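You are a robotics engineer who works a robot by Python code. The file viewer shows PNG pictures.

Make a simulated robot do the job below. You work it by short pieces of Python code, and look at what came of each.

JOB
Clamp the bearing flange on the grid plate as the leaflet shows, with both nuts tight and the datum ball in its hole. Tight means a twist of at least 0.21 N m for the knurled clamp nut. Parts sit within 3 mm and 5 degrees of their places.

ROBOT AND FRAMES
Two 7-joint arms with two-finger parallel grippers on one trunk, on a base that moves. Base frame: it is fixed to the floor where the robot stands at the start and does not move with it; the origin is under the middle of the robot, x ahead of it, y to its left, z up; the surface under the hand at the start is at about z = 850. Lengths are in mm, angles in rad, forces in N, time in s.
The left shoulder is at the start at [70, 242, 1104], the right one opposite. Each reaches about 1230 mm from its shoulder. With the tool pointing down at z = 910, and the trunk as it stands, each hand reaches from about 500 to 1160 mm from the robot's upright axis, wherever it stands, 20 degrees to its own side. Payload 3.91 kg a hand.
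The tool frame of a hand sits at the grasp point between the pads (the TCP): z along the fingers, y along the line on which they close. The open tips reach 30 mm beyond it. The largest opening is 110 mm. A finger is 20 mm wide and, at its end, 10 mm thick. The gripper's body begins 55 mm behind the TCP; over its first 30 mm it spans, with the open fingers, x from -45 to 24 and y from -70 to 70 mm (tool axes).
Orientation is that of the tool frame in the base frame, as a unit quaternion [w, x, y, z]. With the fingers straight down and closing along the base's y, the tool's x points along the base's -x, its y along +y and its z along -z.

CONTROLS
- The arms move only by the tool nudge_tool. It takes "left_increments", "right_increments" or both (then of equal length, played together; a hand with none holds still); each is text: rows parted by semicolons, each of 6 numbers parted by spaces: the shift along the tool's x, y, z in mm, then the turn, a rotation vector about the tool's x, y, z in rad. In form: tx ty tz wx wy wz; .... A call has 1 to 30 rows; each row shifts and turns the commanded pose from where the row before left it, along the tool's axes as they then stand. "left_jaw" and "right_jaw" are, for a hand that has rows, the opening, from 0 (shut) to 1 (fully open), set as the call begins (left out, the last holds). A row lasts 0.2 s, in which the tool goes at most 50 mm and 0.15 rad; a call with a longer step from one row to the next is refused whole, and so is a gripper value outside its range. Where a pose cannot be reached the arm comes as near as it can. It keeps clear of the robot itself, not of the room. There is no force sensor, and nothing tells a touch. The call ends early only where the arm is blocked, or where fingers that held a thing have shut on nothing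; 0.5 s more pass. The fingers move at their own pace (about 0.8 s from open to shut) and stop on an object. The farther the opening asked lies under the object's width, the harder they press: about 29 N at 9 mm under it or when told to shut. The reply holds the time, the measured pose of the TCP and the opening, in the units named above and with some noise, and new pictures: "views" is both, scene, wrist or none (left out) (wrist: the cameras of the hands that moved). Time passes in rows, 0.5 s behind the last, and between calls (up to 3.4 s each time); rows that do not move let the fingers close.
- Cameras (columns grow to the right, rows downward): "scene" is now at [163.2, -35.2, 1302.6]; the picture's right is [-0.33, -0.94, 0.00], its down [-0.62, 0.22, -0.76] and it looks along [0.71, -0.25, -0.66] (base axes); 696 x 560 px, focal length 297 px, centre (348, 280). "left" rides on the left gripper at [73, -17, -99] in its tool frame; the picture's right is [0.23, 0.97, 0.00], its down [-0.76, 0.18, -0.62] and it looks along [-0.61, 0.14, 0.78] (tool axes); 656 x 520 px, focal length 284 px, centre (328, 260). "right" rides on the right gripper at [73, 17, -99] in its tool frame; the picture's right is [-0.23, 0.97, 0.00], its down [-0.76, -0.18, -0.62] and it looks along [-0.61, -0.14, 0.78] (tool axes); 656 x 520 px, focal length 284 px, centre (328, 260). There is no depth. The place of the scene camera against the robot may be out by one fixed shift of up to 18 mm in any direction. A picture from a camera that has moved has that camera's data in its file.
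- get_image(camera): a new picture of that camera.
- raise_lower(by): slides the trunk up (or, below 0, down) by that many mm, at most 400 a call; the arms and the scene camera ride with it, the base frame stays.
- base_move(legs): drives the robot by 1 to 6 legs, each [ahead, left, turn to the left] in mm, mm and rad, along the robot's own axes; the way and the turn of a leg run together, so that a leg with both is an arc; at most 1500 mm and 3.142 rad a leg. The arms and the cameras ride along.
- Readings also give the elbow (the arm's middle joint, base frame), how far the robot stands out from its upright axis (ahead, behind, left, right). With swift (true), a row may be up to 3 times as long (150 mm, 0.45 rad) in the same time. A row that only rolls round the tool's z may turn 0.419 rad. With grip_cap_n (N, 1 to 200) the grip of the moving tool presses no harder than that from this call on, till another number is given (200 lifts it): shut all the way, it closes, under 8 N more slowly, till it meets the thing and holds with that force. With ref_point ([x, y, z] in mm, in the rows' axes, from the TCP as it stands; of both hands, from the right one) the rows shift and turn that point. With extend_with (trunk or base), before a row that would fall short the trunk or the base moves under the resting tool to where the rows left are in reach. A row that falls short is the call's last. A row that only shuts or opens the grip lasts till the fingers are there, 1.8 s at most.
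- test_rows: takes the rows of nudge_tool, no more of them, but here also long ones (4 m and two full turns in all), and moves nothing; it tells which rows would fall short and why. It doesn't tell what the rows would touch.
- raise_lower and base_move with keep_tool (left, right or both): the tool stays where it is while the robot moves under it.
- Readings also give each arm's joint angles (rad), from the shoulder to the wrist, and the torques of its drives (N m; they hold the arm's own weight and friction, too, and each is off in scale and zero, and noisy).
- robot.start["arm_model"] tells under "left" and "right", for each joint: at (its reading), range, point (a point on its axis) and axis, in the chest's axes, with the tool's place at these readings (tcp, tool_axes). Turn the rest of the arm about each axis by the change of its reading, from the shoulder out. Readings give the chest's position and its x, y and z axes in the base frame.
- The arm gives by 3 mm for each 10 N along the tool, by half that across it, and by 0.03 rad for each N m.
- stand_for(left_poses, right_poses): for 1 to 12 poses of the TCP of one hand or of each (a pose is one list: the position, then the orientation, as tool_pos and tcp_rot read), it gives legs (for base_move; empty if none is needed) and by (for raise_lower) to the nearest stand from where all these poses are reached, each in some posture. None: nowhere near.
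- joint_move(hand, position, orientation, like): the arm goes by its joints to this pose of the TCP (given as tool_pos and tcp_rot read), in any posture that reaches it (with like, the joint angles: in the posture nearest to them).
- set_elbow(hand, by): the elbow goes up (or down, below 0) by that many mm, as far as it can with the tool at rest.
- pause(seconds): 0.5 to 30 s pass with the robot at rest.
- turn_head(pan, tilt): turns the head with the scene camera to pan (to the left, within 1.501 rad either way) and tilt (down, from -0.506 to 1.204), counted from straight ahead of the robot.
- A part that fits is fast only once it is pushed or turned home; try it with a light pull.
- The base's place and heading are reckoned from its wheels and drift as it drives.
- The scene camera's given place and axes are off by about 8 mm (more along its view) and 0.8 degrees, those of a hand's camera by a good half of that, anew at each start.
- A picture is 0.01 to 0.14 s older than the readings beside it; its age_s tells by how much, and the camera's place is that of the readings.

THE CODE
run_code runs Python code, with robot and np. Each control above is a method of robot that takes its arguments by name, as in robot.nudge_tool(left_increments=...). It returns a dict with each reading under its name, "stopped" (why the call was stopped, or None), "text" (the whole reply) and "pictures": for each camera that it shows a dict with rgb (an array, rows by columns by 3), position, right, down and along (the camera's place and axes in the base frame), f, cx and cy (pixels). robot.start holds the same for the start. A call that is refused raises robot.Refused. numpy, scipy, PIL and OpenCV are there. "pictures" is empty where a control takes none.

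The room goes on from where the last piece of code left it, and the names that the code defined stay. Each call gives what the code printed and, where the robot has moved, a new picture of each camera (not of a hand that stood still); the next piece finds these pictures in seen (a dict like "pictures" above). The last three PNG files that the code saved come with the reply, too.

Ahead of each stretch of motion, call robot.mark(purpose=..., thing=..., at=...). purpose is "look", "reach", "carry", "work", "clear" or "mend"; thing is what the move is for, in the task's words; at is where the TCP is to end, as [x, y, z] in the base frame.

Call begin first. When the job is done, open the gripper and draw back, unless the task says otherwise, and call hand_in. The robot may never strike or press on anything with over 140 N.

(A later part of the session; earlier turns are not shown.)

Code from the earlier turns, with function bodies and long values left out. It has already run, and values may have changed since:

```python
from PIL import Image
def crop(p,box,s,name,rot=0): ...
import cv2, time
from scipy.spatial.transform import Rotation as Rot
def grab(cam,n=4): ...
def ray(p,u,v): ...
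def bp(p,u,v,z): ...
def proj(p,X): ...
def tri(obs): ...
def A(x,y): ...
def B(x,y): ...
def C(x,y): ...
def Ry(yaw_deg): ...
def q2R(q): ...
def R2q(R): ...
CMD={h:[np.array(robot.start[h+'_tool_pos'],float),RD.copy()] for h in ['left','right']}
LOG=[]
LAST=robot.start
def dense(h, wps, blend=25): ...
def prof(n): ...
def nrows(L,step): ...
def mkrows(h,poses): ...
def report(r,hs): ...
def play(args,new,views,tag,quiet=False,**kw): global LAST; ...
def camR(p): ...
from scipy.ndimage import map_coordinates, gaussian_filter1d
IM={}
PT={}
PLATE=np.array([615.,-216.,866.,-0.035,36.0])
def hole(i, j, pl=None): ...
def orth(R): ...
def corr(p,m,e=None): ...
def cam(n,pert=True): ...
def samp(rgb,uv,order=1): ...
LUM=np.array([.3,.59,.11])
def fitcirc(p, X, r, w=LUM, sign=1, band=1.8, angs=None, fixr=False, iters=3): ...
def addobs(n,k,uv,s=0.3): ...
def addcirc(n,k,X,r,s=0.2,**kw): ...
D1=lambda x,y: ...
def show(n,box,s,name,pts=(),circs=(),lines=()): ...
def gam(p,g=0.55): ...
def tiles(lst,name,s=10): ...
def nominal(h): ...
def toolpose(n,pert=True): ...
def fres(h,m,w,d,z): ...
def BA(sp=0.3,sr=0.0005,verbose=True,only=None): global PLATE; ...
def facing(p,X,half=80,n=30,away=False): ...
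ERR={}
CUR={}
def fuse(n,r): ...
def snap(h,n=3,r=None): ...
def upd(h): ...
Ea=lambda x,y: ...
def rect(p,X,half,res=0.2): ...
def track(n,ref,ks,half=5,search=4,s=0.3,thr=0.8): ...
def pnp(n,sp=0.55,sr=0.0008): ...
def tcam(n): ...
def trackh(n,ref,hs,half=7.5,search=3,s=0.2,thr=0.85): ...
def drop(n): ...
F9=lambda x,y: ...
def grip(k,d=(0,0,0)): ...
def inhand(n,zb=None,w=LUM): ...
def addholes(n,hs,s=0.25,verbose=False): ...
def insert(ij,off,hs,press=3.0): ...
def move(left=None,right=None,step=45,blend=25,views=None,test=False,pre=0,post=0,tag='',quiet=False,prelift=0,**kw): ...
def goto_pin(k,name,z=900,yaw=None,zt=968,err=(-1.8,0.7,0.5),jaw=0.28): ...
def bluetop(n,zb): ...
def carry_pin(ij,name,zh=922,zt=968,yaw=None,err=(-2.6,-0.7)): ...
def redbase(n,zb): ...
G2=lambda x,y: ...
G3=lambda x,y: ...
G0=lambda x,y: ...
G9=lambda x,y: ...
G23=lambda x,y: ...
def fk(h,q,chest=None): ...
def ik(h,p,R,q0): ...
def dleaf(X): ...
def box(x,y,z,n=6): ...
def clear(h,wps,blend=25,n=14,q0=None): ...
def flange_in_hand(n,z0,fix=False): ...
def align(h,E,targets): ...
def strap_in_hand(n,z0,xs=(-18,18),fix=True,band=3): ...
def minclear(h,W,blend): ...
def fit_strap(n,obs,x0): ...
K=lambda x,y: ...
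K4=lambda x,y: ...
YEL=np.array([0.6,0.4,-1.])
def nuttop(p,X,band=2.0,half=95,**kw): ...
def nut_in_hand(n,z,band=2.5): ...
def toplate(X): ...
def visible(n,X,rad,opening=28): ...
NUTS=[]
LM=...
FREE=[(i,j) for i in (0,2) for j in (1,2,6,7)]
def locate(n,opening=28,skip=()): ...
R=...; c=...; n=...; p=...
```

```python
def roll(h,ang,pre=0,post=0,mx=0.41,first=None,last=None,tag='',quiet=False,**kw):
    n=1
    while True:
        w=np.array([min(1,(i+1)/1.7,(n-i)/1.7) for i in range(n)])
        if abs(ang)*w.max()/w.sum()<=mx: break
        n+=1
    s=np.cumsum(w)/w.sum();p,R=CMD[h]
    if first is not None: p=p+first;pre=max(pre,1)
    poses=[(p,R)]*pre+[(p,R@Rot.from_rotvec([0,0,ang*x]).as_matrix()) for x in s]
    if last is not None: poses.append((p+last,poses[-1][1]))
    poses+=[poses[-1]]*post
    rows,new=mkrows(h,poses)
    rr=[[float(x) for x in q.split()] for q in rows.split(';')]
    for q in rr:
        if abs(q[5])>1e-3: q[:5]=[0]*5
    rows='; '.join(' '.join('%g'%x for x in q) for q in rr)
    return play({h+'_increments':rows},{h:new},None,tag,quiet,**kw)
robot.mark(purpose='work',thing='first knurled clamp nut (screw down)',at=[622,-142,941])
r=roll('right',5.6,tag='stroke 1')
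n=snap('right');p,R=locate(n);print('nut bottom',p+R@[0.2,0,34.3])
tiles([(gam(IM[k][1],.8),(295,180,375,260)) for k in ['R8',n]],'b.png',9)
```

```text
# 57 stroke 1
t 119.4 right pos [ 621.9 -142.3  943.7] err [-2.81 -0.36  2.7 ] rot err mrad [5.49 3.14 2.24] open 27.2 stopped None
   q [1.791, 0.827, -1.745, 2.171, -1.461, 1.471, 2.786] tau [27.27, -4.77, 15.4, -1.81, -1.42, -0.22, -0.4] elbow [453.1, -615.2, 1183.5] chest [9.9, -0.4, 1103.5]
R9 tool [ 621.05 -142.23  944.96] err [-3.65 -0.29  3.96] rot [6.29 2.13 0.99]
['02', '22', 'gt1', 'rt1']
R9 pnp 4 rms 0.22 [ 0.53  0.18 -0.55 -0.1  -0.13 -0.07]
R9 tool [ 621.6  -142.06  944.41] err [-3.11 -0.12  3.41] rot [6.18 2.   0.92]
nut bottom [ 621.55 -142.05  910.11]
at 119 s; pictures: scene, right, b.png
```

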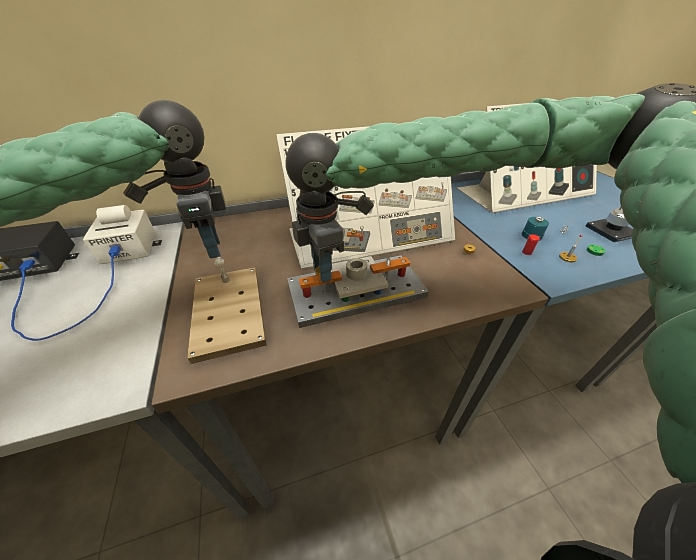

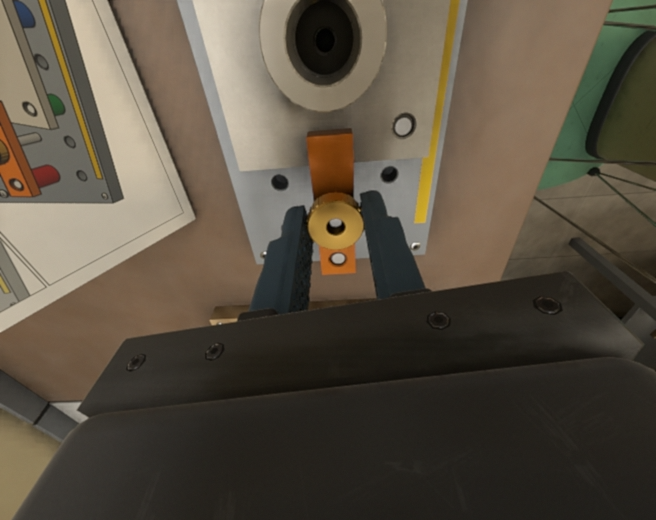

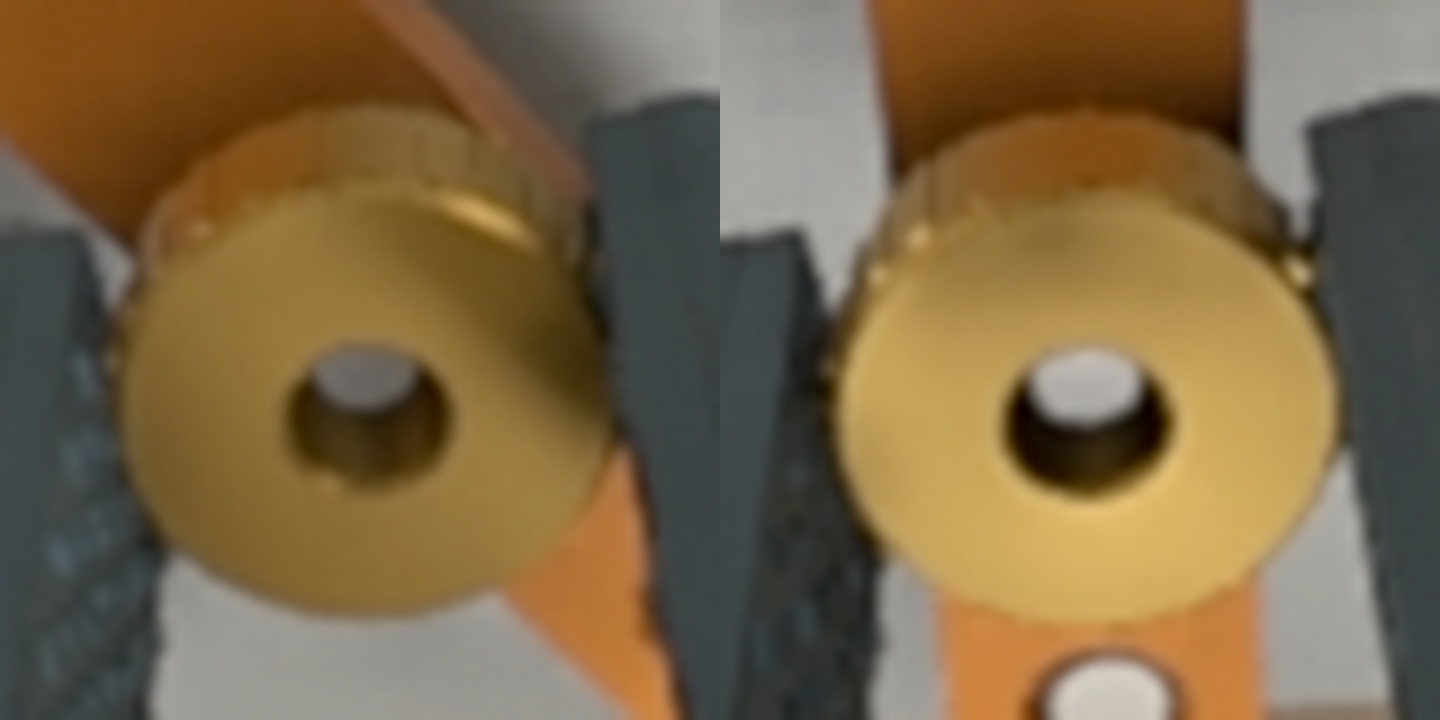

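```python
def roll(h,ang,wait=0,post=0,mx=0.41,first=None,last=None,tag='',quiet=False,**kw):
    n=1
    while True:
        w=np.array([min(1,(i+1)/1.7,(n-i)/1.7) for i in range(n)])
        if abs(ang)*w.max()/w.sum()<=mx: break
        n+=1
    s=np.cumsum(w)/w.sum();p,R=CMD[h];poses=[(p,R)]*wait
    if first is not None: p=p+first;poses.append((p,R))
    poses+=[(p,R@Rot.from_rotvec([0,0,ang*x]).as_matrix()) for x in s]
    if last is not None: poses.append((p+last,poses[-1][1]))
    poses+=[poses[-1]]*post
    rows,new=mkrows(h,poses)
    rr=[[float(x) for x in q.split()] for q in rows.split(';')]
    for i,q in enumerate(rr):
        if abs(q[5])>1e-3: q[:5]=[0]*5
        if i<wait: q[:]=[0]*6
    rows='; '.join(' '.join('%g'%x for x in q) for q in rr)
    return play({h+'_increments':rows},{h:new},None,tag,quiet,**kw)
r=roll('right',-5.6,wait=1,first=np.array([0,0,2.1]),right_jaw=0.35,tag='back 1')
n=snap('right');p,R=locate(n,38);nb=n
print('offset from stud',p-hole(1,2));assert np.linalg.norm((p-hole(1,2))[:2])<1.5
o=nut_in_hand(n,p[2]-925.2)
tiles([(gam(IM[k][1],.8),(295,180,375,260)) for k in ['R9',n]],'b.png',9)
```

```text
# 58 back 1
t 123.5 right pos [ 620.9 -142.4  944.4] err [-3.81 -0.46  1.3 ] rot err mrad [4.31 4.63 7.48] open 39.2 stopped None
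   q [1.665, 0.836, -1.602, 2.173, -1.501, 1.564, -2.812] tau [29.17, -2.76, 18.52, 0.46, -1.07, -0.38, -0.37] elbow [455.7, -616.9, 1138.2] chest [11.9, -1.0, 1102.0]
R10 tool [ 621.04 -141.99  944.49] err [-3.66 -0.05  1.39] rot [4.06 3.39 7.34]
['01', 'gt1', 'gt2', 'bore', 'th2']
R10 pnp 5 rms 0.28 [ 0.55 -0.61 -0.83 -0.12 -0.21 -1.36]
R10 tool [ 621.69 -142.69  943.67] err [-3.02 -0.75  0.57] rot [3.94 3.17 5.97]
offset from stud [ 0.12 -0.56 77.51]
nut hole (array([-0.45,  0.29, 18.47]), np.float64(4.517184970876088), np.float64(0.1624870938921863), np.float64(0.9375)) rim [-0.33  0.44 18.47] 0.08555242351099146
at 123 s; pictures: scene, right, b.png
```

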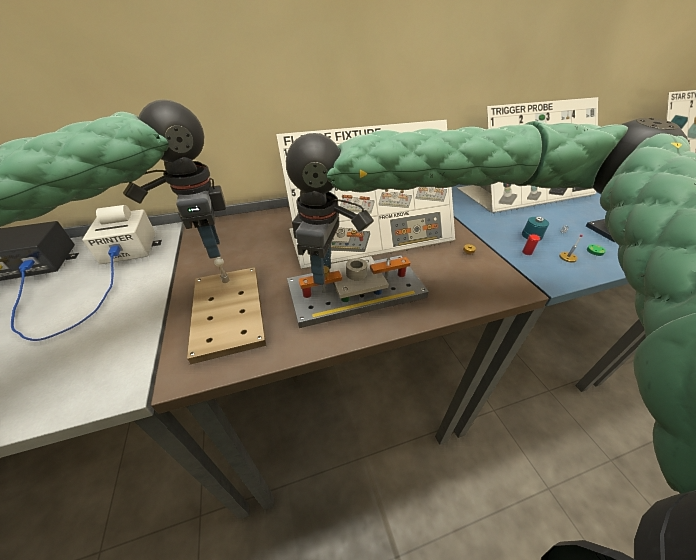

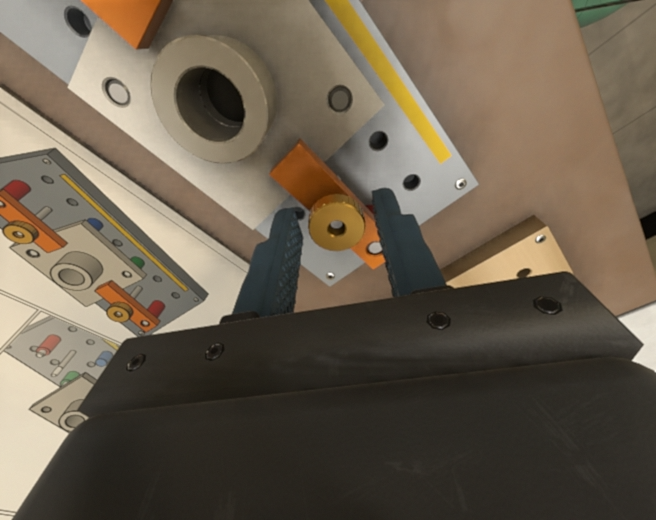

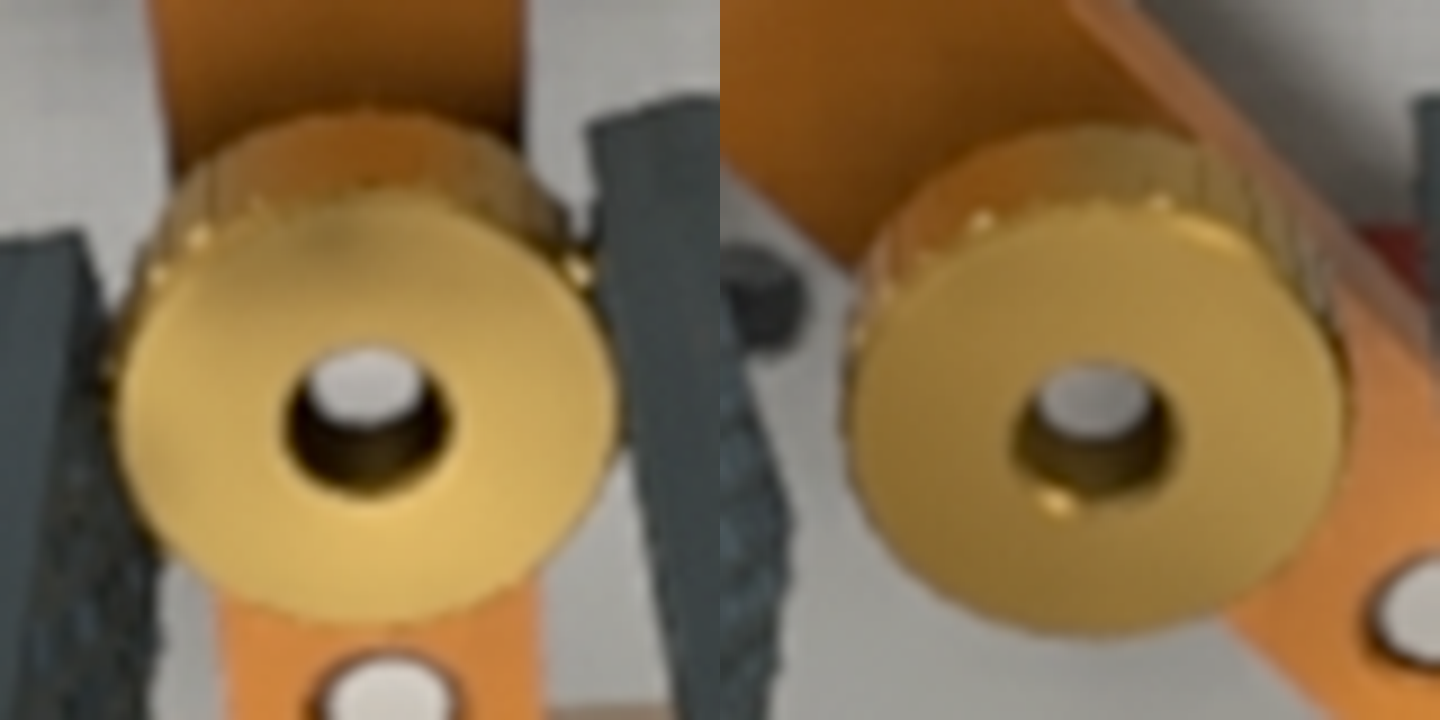

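```python
r=move(right=[(CMD['right'][0]+[-0.1,0.5,0],None)],post=1,right_jaw=0,grip_cap_n=18,tag='regrip')
n=snap('right');p0_,R=locate(n);na=n
r=roll('right',5.6,first=np.array([0,0,-1.6]),tag='stroke 2')
n=snap('right');p,R=locate(n);print('sank',p0_[2]-p[2])
tiles([(gam(IM[k][1],.8),(295,180,375,260)) for k in [na,n]],'b.png',9)
```

```text
# 59 regrip
t 124.6 right pos [ 621.6 -142.   943.8] err [-3.01 -0.56  0.7 ] rot err mrad [ 1.91 -3.51  0.29] open 27.2 stopped None
   q [1.665, 0.834, -1.602, 2.175, -1.508, 1.564, -2.8] tau [29.27, -2.99, 16.81, 1.5, -0.69, -0.73, -0.38] elbow [457.1, -619.1, 1140.6] chest [11.9, -1.2, 1102.0]
R11 tool [ 621.08 -142.13  943.83] err [-3.53 -0.69  0.73] rot [ 2.09 -3.01 -0.2 ]
['01', '26', 'gt1', 'gt2', 'bore', 'th2']
R11 pnp 6 rms 0.29 [ 0.47  0.24 -0.46 -0.37 -0.36 -0.32]
R11 tool [ 621.6  -141.94  943.37] err [-3.01 -0.5   0.27] rot [ 1.72 -3.36 -0.52]
# 60 stroke 2
t 128.2 right pos [ 622.4 -141.4  942.6] err [-2.21  0.04  1.1 ] rot err mrad [1.33 1.49 2.24] open 27.1 stopped None
   q [1.796, 0.824, -1.754, 2.173, -1.461, 1.47, 2.787] tau [29.56, -7.2, 17.21, -1.24, -1.41, -0.78, -0.42] elbow [456.7, -615.9, 1184.6] chest [10.5, -1.6, 1101.0]
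R12 tool [ 621.33 -141.51  942.51] err [-3.27 -0.08  1.01] rot [2.27 1.63 2.18]
['02', '22', 'gt1', 'rt1']
R12 pnp 4 rms 0.22 [ 0.24 -0.53 -0.58 -0.31  0.09 -0.21]
R12 tool [ 621.58 -142.08  941.91] err [-3.03 -0.64  0.41] rot [1.96 1.72 1.97]
sank 1.4635137776039073
at 128 s; pictures: scene, right, b.png
```

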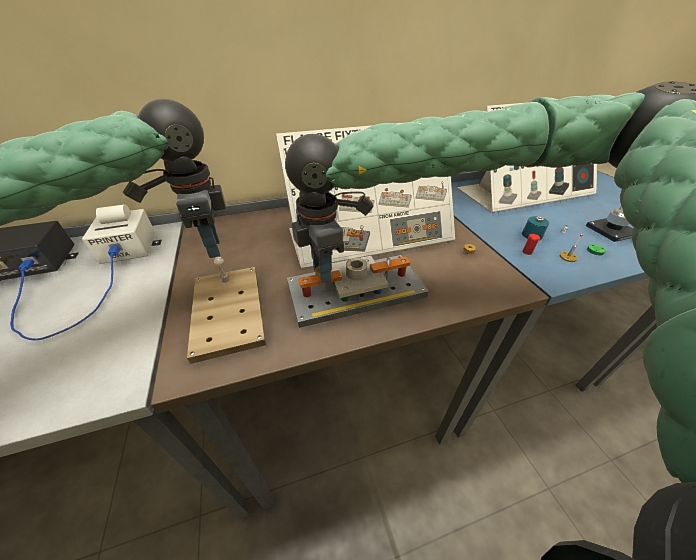

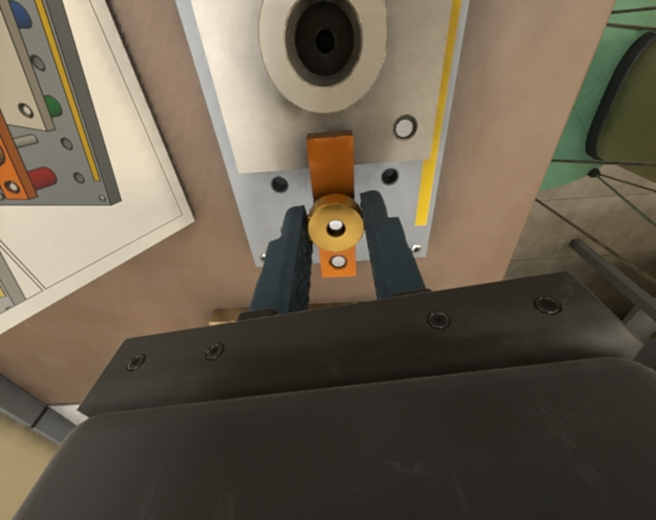

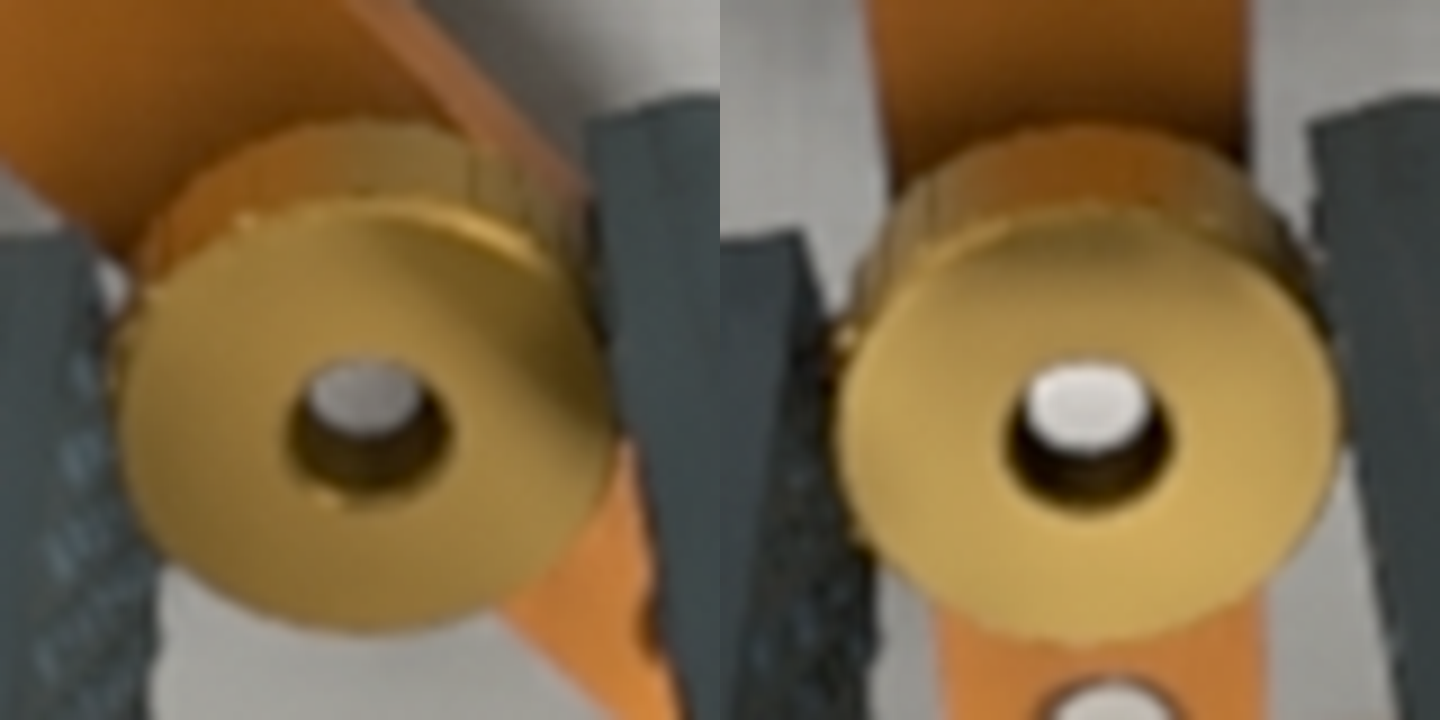

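```python
def zaxis(p,uv,xy):
    d=ray(p,*uv);t=(np.asarray(xy)-p['position'][:2])@d[:2]/(d[:2]@d[:2]);return p['position'][2]+t*d[2]
def nutz(n,j,z0=924):
    p=cam(n);H=hole(1,j);X=np.r_[H[:2],z0]
    for it in range(2):
        o=fitcirc(p,X,14.15,w=YEL,sign=-1,band=2.5 if it==0 else 1.2,angs=facing(p,X,60,40,away=True),fixr=True);X[2]=zaxis(p,proj(p,o[0]),H[:2])
    S=np.r_[H[:2],920.5];o2=fitcirc(p,S,3.1,w=np.array([0,0,1.]),sign=-1,band=1.0,angs=facing(p,S,80,30,away=True),fixr=True);zs=zaxis(p,proj(p,o2[0]),H[:2])
    print(n,'nut top %.2f stud top %.2f diff %.2f  tcp-nut %.2f'%(X[2],zs,X[2]-zs,toolpose(n)[0][2]-X[2]));return X[2]
for m in ['R8','R9','R10','R11','R12']: nutz(m,2)
def cycle(j,dz_regrip=0.0,ang=5.6,follow=1.3,tag=''):
    r=roll('right',-5.6,wait=1,first=np.array([0,0,dz_regrip]) if dz_regrip else None,right_jaw=0.35,tag='back'+tag,quiet=True)
    n=snap('right');p,R=locate(n,38);d=(hole(1,j)-p)[:2];assert np.linalg.norm(d)<1.8
    r=move(right=[(CMD['right'][0]+np.r_[0.6*d,0.01],None)],post=1,right_jaw=0,tag='regrip'+tag,quiet=True)
    assert 25.5<r['right_opening']<28.5,r['right_opening']
    r=roll('right',ang,first=np.array([0,0,-follow]),tag='stroke'+tag)
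    n=snap('right');locate(n);nutz(n,j,923);return n
n=cycle(2,1.0,tag=' 3')
tiles([(gam(IM[k][1],.8),(295,180,375,260)) for k in ['R12',n]],'b.png',9)
crop(grab('scene',3),(290,240,370,310),14,'a.png')
```

```text
R8 nut top 926.06 stud top 921.03 diff 5.03  tcp-nut 19.82
R9 nut top 924.94 stud top 921.03 diff 3.91  tcp-nut 19.47
R10 nut top 925.06 stud top 920.95 diff 4.11  tcp-nut 18.61
R11 nut top 925.10 stud top 921.08 diff 4.02  tcp-nut 18.27
R12 nut top 922.84 stud top 921.26 diff 1.58  tcp-nut 19.07
R13 tool [ 621.94 -141.65  943.89] err [-2.67 -0.21  1.39] rot [5.03 4.45 5.05]
['01', '26', 'gt1', 'gt2', 'bore', 'th2']
R13 pnp 6 rms 0.36 [-0.05 -0.54 -0.82 -1.12 -0.31  0.05]
R13 tool [ 621.92 -142.3   943.02] err [-2.69 -0.86  0.52] rot [3.92 4.13 5.09]
# 63 stroke 3
t 137.3 right pos [ 622.  -141.5  942.7] err [-2.4  -0.16  1.49] rot err mrad [ 2.82  0.16 -3.4 ] open 26.8 stopped None
   q [1.778, 0.826, -1.737, 2.175, -1.471, 1.478, 2.794] tau [28.67, -6.86, 17.64, 0.66, -0.61, -0.42, -0.24] elbow [456.9, -614.6, 1181.4] chest [10.9, -1.3, 1105.5]
R14 tool [ 621.71 -141.97  942.3 ] err [-2.68 -0.63  1.09] rot [ 2.73 -0.25 -3.44]
['02', '22', 'gt1', 'rt1']
R14 pnp 4 rms 0.27 [-0.18  0.03 -0.32 -0.16  0.14 -0.03]
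R14 tool [ 621.52 -141.96  941.97] err [-2.87 -0.62  0.76] rot [ 2.57 -0.11 -3.47]
R14 nut top 921.21 stud top 921.19 diff 0.02  tcp-nut 20.76
at 137 s; pictures: scene, b.png, a.png
```

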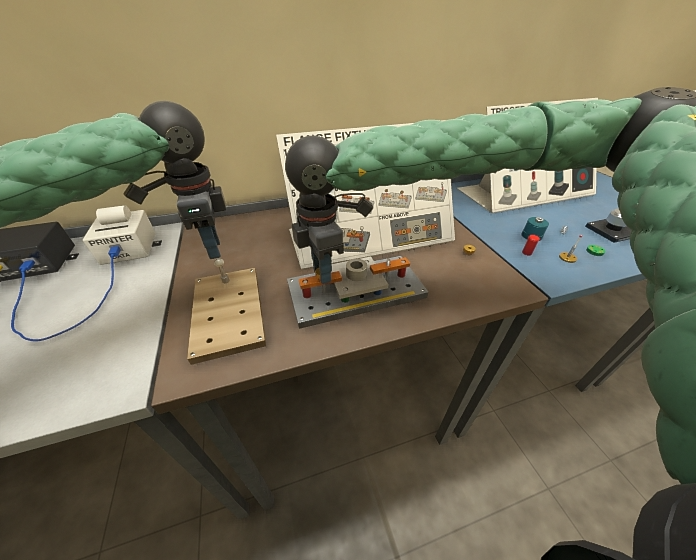

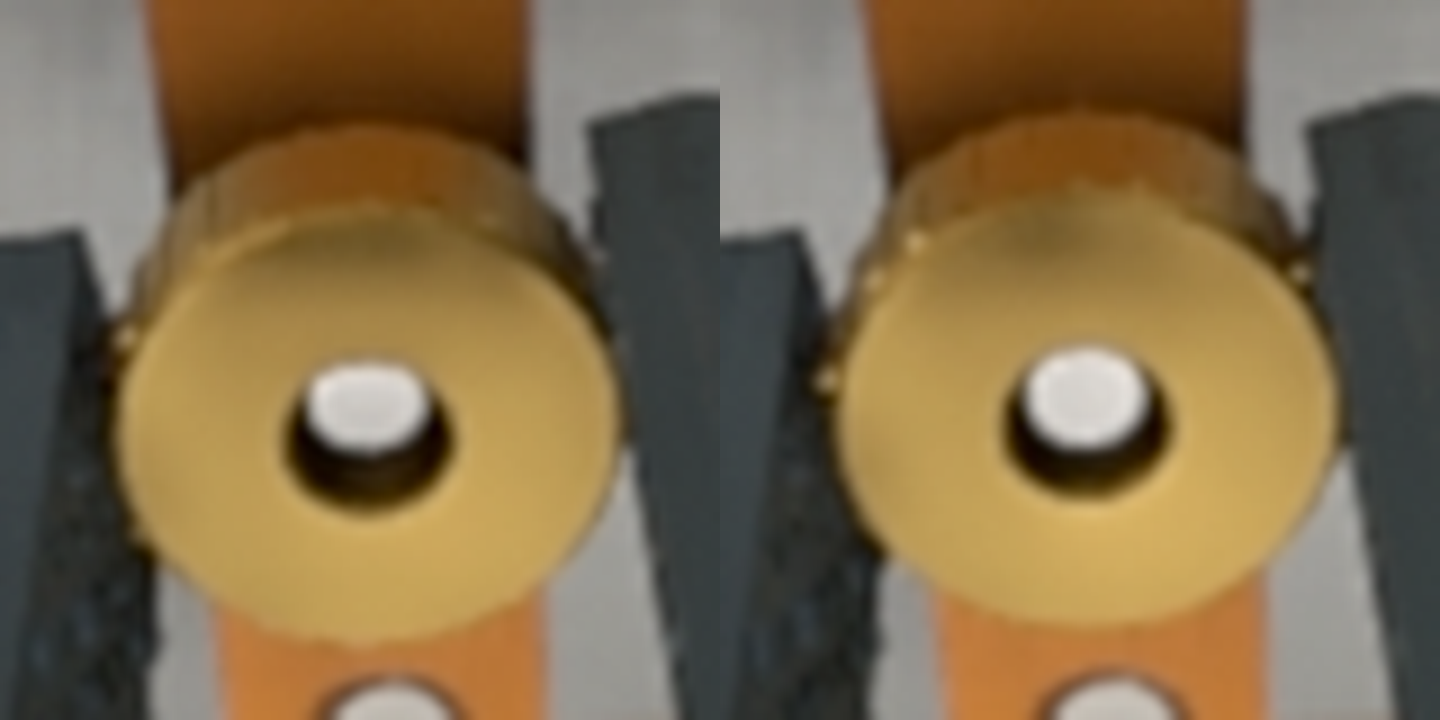

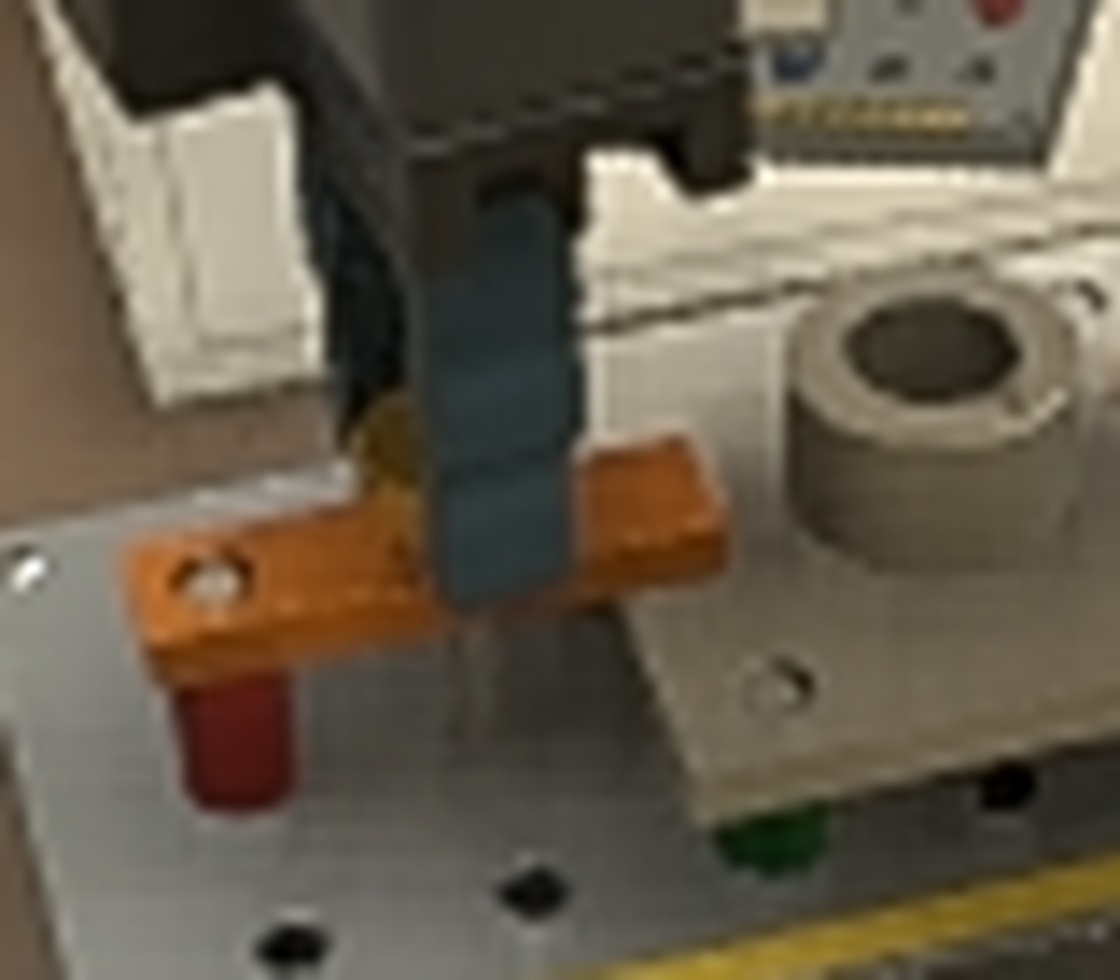

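```python
n=cycle(2,0.3,follow=1.1,tag=' 4')
tiles([(gam(IM[k][1],.8),(295,180,375,260)) for k in ['R14',n]],'b.png',9)
for l in LOG[50:]:
    rr=l['r'];print(l['tag'],rr['right_joint torques'][6],rr['right_joint angles'][6],rr['right_opening'],(1000*Rot.from_matrix(q2R(rr['right_tcp_rot'])@l['cmd']['right'][1].T).as_rotvec()[2]).round(1))
tq=[l['r']['right_joint torques'][6] for l in LOG[:64]];print(np.mean(tq),np.std(tq))
```

```text
R15 tool [ 620.78 -142.51  943.13] err [-3.61 -1.18  1.62] rot [ 1.55  1.94 -0.85]
['01', '26', 'gt1', 'gt2', 'bore']
R15 pnp 5 rms 0.23 [ 0.35  0.4  -0.85 -0.03 -0.07  0.43]
R15 tool [ 621.11 -142.09  942.28] err [-3.28 -0.76  0.77] rot [ 1.52  1.87 -0.43]
# 66 stroke 4
t 146.3 right pos [ 621.4 -141.6  940.2] err [-3.27 -0.24 -0.22] rot err mrad [ 1.49 -1.33 -3.4 ] open 27.0 stopped None
   q [1.777, 0.827, -1.74, 2.173, -1.473, 1.475, 2.793] tau [31.42, -6.2, 20.1, -0.29, -1.34, -0.53, -0.34] elbow [453.8, -615.3, 1181.8] chest [11.6, -1.2, 1103.1]
R16 tool [ 621.73 -142.11  940.86] err [-2.94 -0.75  0.44] rot [ 2.18 -0.53 -3.6 ]
['02', '22', 'gt1', 'rt1']
R16 pnp 4 rms 0.26 [-0.14  0.1  -0.27 -0.08  0.04  0.19]
R16 tool [ 621.57 -142.01  940.58] err [-3.1  -0.66  0.16] rot [ 2.11 -0.49 -3.41]
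R16 nut top 919.96 stud top 921.18 diff -1.22  tcp-nut 20.62
over nut1 -0.43 -2.744 46.5 -3.3
down nut1 -0.44 -2.747 41.6 -3.3
grip nut1 -0.4 -2.747 27.2 -3.3
nut1 over stud -0.36 -2.805 27.2 0.3
nut1 on stud -0.19 -2.803 27.2 0.3
nut1 lower -0.55 -2.805 27.2 0.3
nut1 lower -0.33 -2.805 27.2 0.3
stroke 1 -0.4 2.786 27.2 2.2
back 1 -0.37 -2.812 39.2 7.5
regrip -0.38 -2.8 27.2 0.3
stroke 2 -0.42 2.787 27.1 2.2
back 3 -0.39 -2.81 38.1 4.8
regrip 3 -0.38 -2.8 26.8 0.3
stroke 3 -0.24 2.794 26.8 -3.4
back 4 -0.52 -2.801 38.0 0.3
regrip 4 -0.25 -2.803 27.1 0.3
stroke 4 -0.34 2.793 27.0 -3.4
-0.39749999999999996 0.09713071090031206
at 146 s; pictures: scene, b.png
```

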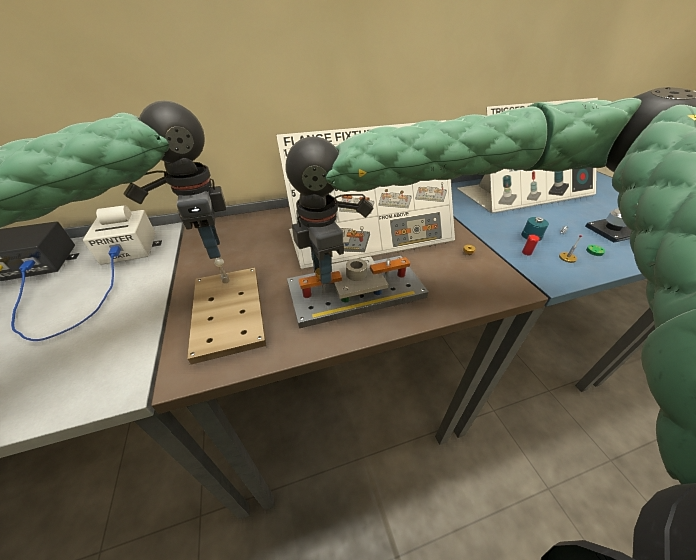

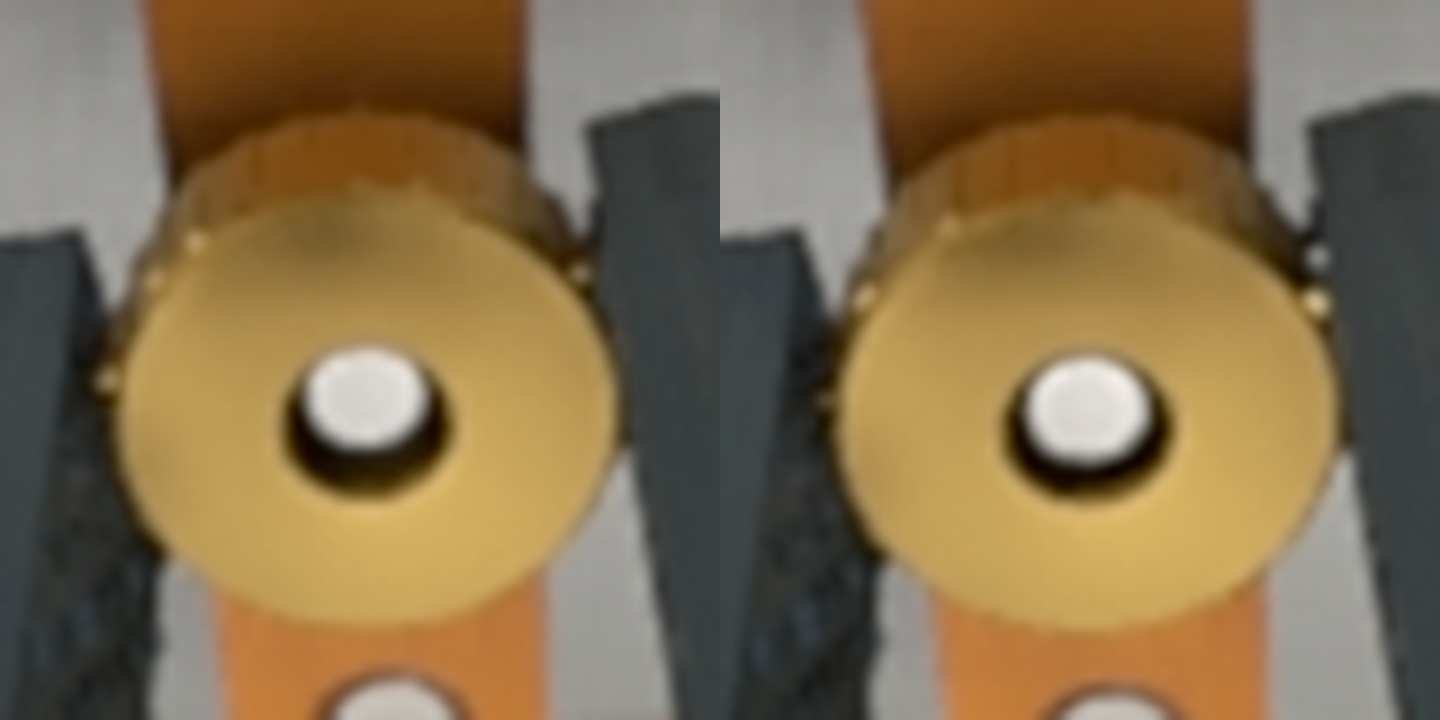

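```python
def rewind(j,dz=0.0):
    r=roll('right',-5.6,wait=1,first=np.array([0,0,dz]) if dz else None,right_jaw=0.35,tag='back',quiet=True)
    n=snap('right');p,R=locate(n,38);d=(hole(1,j)-p)[:2];assert np.linalg.norm(d)<1.8
    r=move(right=[(CMD['right'][0]+np.r_[0.6*d,0.01],None)],post=1,right_jaw=0,tag='regrip',quiet=True)
    assert 25.5<r['right_opening']<28.5,r['right_opening']
def twist(r): return r['right_joint torques'][6]+0.40,1000*Rot.from_matrix(q2R(r['right_tcp_rot'])@CMD['right'][1].T).as_rotvec()[2]
rewind(2,0.4)
tot=0;seq=[snap('right')]
for a in [1.4,1.0,1.0,1.1,1.1]:
    r=roll('right',a,first=np.array([0,0,-0.6]) if tot==0 else None,mx=0.3,tag='stroke 5',quiet=True);tot+=a
    tw,lag=twist(r);print('turned',tot,'twist %.2f lag %.1f'%(tw,lag),r['right_opening'],r['right_joint angles'][6]);seq.append(snap('right'))
    if tw>0.22 or lag>10: break
locate(seq[-1])
tiles([(gam(IM[k][1],.8),(295,180,375,260)) for k in seq[-3:]],'b.png',6)
```

```text
R17 tool [ 621.76 -142.36  942.38] err [-2.91 -1.01  1.56] rot [ 2.31 -2.42  0.75]
['01', '26', 'gt1', 'gt2', 'bore']
R17 pnp 5 rms 0.39 [-0.11  0.43 -0.7  -0.62 -0.26  0.51]
R17 tool [ 621.65 -141.97  941.66] err [-3.02 -0.61  0.84] rot [ 1.7  -2.68  1.27]
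R18 tool [ 620.96 -142.7   941.88] err [-3.66 -1.25  1.05] rot [3.19 2.29 0.85]
turned 1.4 twist -0.11 lag -1.2 27.2 -1.4
R19 tool [ 621.33 -142.21  942.1 ] err [-3.29 -0.76  1.87] rot [-1.02  0.27 -1.49]
turned 2.4 twist 0.06 lag -2.4 27.2 -0.4
R20 tool [ 621.98 -142.61  941.87] err [-2.64 -1.16  1.64] rot [-3.    3.81 -2.28]
turned 3.4 twist 0.36 lag 0.8 27.1 0.592
R21 tool [ 621.37 -141.58  940.64] err [-3.25 -0.13  0.41] rot [1.01 5.56 0.95]
['22', '27', 'gt1', 'gt2', 'rt1', 'th2']
R21 pnp 6 rms 0.39 [ 1.25  0.25  0.16  0.46 -0.1   0.24]
R21 tool [ 622.64 -141.3   940.78] err [-1.98  0.15  0.55] rot [1.46 5.46 1.19]
at 157 s; pictures: scene, right, b.png
```

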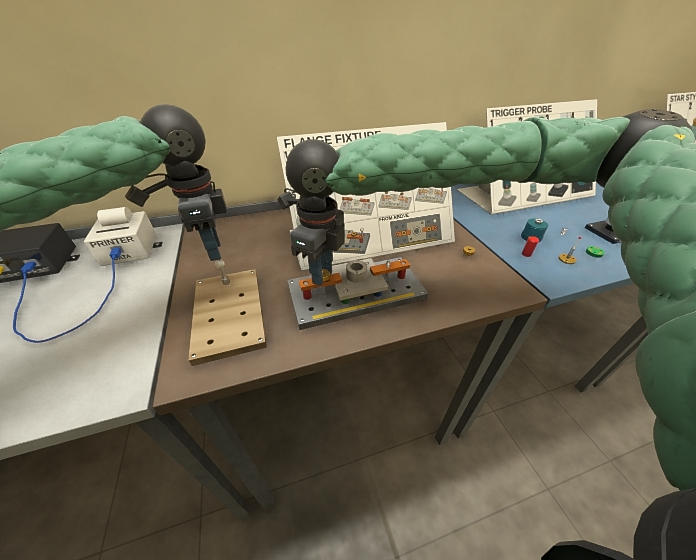

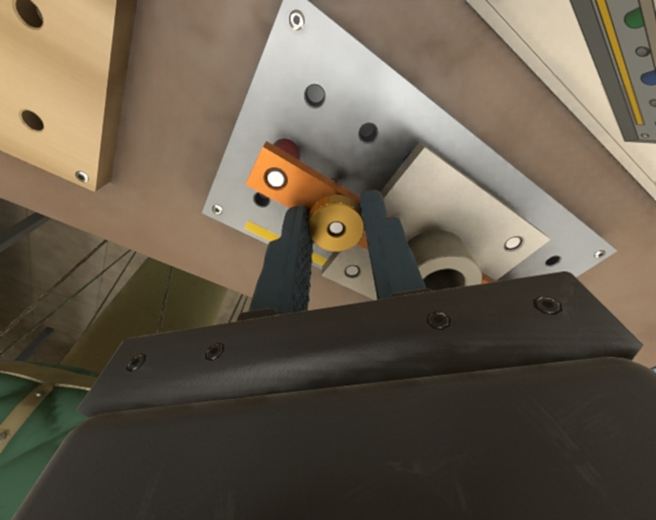

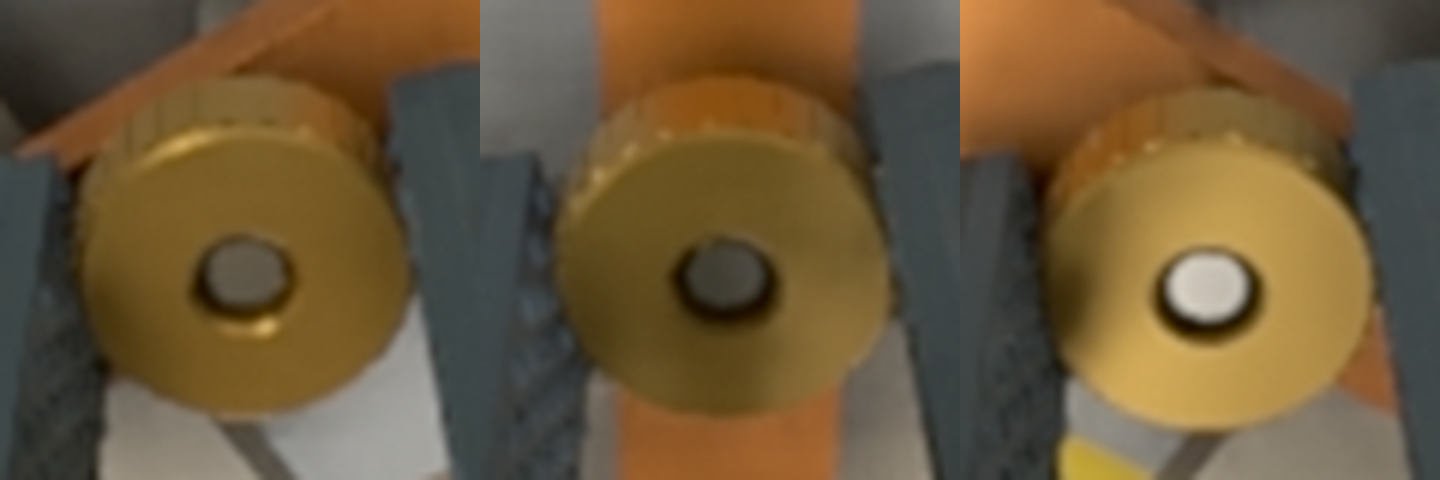

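```python
def meas(k=4):
    v=[LAST['right_joint torques'][6]+0.40]
    for i in range(k):
        rr=robot.pause(seconds=0.5);v.append(rr['right_joint torques'][6]+0.40)
    print('twist',np.round(v,2),'mean %.2f'%np.mean(v),rr['right_joint angles'][6],twist(rr)[1]);return np.mean(v)
meas(4)
```

```text
twist [ 0.36  0.15 -0.01 -0.1   0.04] mean 0.09 0.593 0.801336522180654
at 159 s; pictures: scene
```

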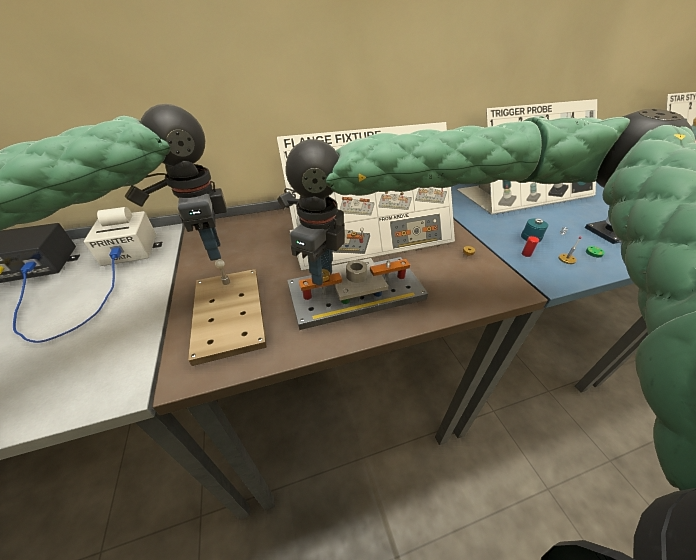

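```python
seq=[CUR['right']]
for i,a in enumerate([0.3,0.15,0.15]):
    kw=dict(grip_cap_n=200,right_jaw=0) if i==0 else {}
    r=roll('right',a,wait=1 if i==0 else 0,mx=0.15,tag='tighten',quiet=True,**kw);tot+=a
    tw,lag=twist(r);print('t',r['t'],'turned',tot,'twist %.2f lag %.1f'%(tw,lag),r['right_opening'],'q7 lag',round(tot-2.8-r['right_joint angles'][6],3),r['right_joint torques']);seq.append(snap('right'))
locate(seq[-1])
for k in seq[1:-1]: locate(k)
Image.fromarray(np.hstack([(255*(np.clip(rect(cam(k),np.r_[hole(1,2)[:2],920],20,0.11),0,255)/255)**0.7).astype(np.uint8) for k in seq])).save('a.png')
tiles([(gam(IM[k][1],.8),(295,180,375,260)) for k in seq[-3:]],'b.png',6)
```

```text
t 159.7 turned 3.6999999999999997 twist 0.09 lag 5.6 27.1 q7 lag 0.012 [30.05, -6.34, 18.06, -0.22, -0.91, -0.28, -0.31]
R22 tool [ 620.98 -142.3   940.66] err [-3.64 -0.85  0.43] rot [4.01 1.7  5.77]
t 160.3 turned 3.8499999999999996 twist 0.28 lag 5.0 27.0 q7 lag 0.01 [30.89, -5.66, 19.86, -1.33, -0.66, -0.36, -0.12]
R23 tool [ 622.46 -142.01  940.96] err [-2.16 -0.56  0.73] rot [4.12 1.26 3.96]
t 160.9 turned 3.9999999999999996 twist 0.24 lag 8.0 26.9 q7 lag 0.011 [29.82, -3.84, 17.82, -1.11, -1.03, -0.06, -0.16]
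R24 tool [ 621.85 -142.31  941.46] err [-2.77 -0.86  1.23] rot [ 2.22 -4.94  7.7 ]
['gt2', 'bore', 'rt1', 'th1', 'th2', 'th4', 'th6']
R24 pnp 7 rms 0.30 [ 0.57  0.37 -0.43  0.36 -0.13  0.3 ]
R24 tool [ 622.43 -141.93  941.02] err [-2.19 -0.48  0.79] rot [ 2.57 -5.06  8.  ]
['27', 'gt2', 'bore', 'rt1', 'rt2', 'th2', 'th4']
R22 pnp 7 rms 0.48 [ 0.8   0.25  0.1  -0.48 -0.08  2.17]
['22', '27', 'gt2', 'bore', 'rt1', 'th1', 'th2', 'th4', 'th6']
R23 pnp 9 rms 0.45 [-0.11  0.1  -0.12 -0.47  0.29 -0.08]
at 161 s; pictures: scene, right, a.png, b.png
```

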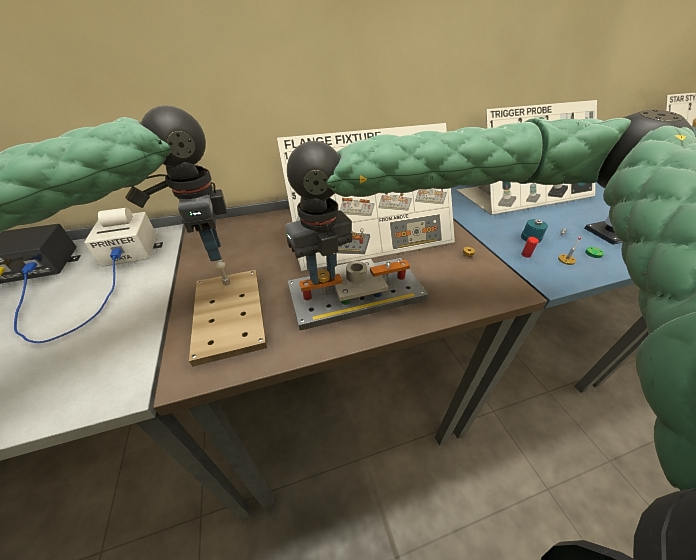

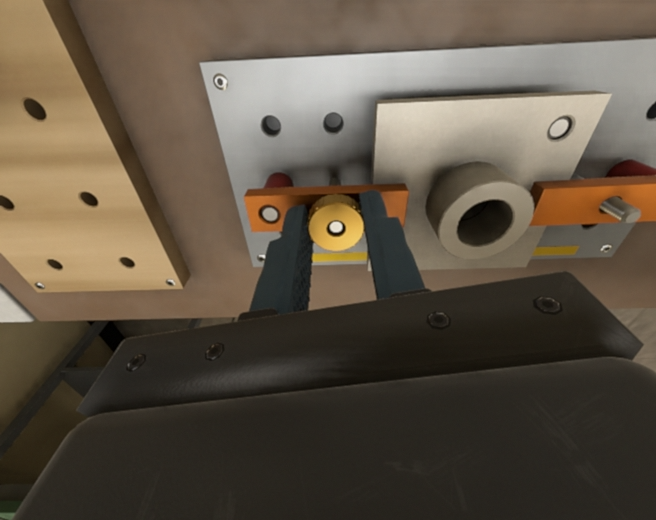

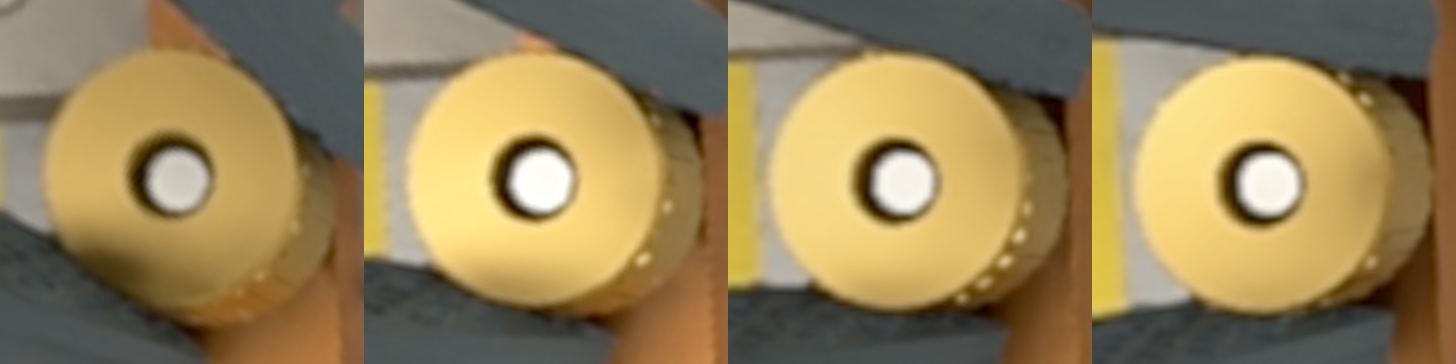

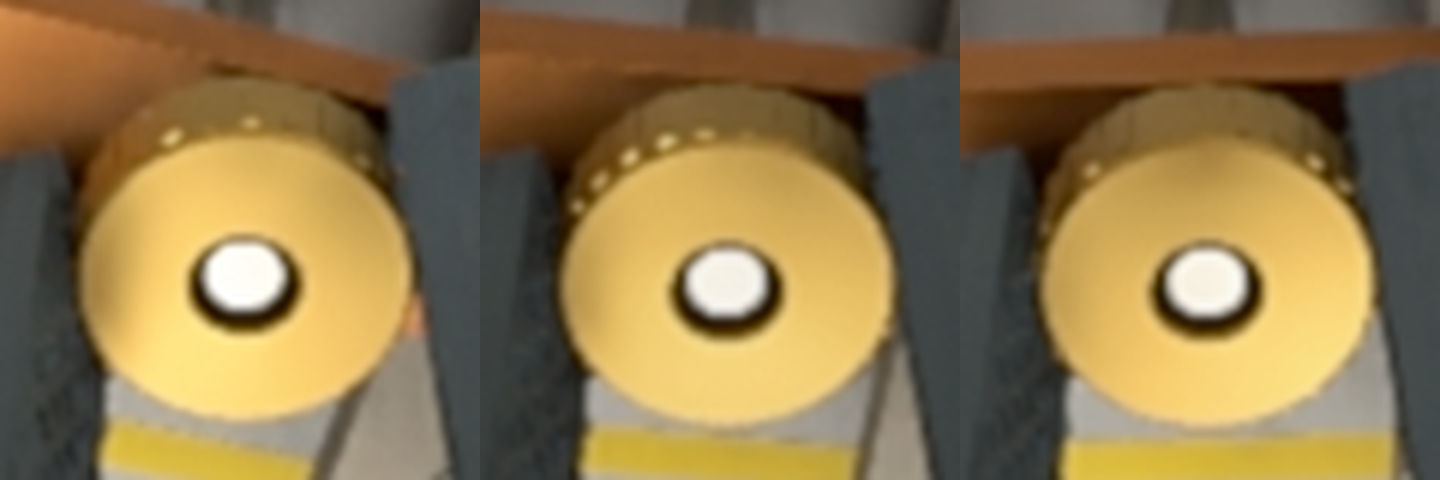

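```python
def unwrap(n,j,ztop=921.7):
    p=cam(n);H=hole(1,j);X=np.r_[H[:2],ztop]
    o=fitcirc(p,np.r_[H[:2],920.5],3.1,w=np.array([0,0,1.]),sign=-1,band=1.2,fixr=True)[0];X[:2]=o[:2]
    a0=np.arctan2(*(p['position']-X)[1::-1]);a=a0+np.radians(np.arange(-60,60,0.25))
    zz=np.linspace(ztop+1,ztop-9,60)
    G=np.stack([X[0]+14.0*np.cos(a)[None]+0*zz[:,None],X[1]+14.0*np.sin(a)[None]+0*zz[:,None],zz[:,None]+0*a[None]],-1)
    im=samp(p['rgb'],proj(p,G),3);v=np.log((im[18:48]@LUM).mean(0));v=gaussian_filter1d(v,2)-gaussian_filter1d(v,16)
    return a,a0,im,v
ks=['R18','R19','R20','R21','R22','R23','R24']
for k in ks[:3]: locate(k)
U=[unwrap(k,2) for k in ks]
Ns=np.arange(12,62)
print(dict(zip(Ns.tolist(),np.round([np.mean([abs((u[3]*np.hanning(len(u[0]))*np.exp(-1j*N_*u[0])).sum()) for u in U]) for N_ in Ns],2).tolist())))
Image.fromarray(cv2.resize((255*(np.clip(np.vstack([u[2]/np.mean(u[2][18:48])*80 for u in U]),0,255)/255)).astype(np.uint8),None,fx=3,fy=2.5,interpolation=cv2.INTER_CUBIC)).save('a.png')
```

```text
['01', '26', 'gt1', 'gt2', 'bore']
R18 pnp 5 rms 0.29 [ 0.65  0.43 -0.35 -0.14 -0.44  0.74]
['02', '07', 'gt1', 'rt1', 'rt2']
R19 pnp 5 rms 0.50 [ 0.3   0.04 -0.92 -0.1  -0.19  2.7 ]
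['02', '22', 'rt1']
R20 pnp 3 rms 0.35 [-0.11  0.78 -0.82  0.18  0.15  0.03]
{12: 0.4, 13: 0.41, 14: 0.42, 15: 0.4, 16: 0.41, 17: 0.47, 18: 0.46, 19: 0.42, 20: 0.47, 21: 0.58, 22: 0.79, 23: 1.14, 24: 1.56, 25: 1.71, 26: 1.46, 27: 1.08, 28: 1.07, 29: 1.51, 30: 1.9, 31: 1.8, 32: 1.29, 33: 0.72, 34: 0.65, 35: 0.84, 36: 0.89, 37: 0.76, 38: 0.59, 39: 0.56, 40: 0.52, 41: 0.47, 42: 0.42, 43: 0.31, 44: 0.22, 45: 0.23, 46: 0.29, 47: 0.33, 48: 0.31, 49: 0.3, 50: 0.35, 51: 0.56, 52: 0.74, 53: 0.83, 54: 0.79, 55: 0.64, 56: 0.41, 57: 0.31, 58: 0.39, 59: 0.47, 60: 0.48, 61: 0.42}
at 161 s; pictures: a.png
```

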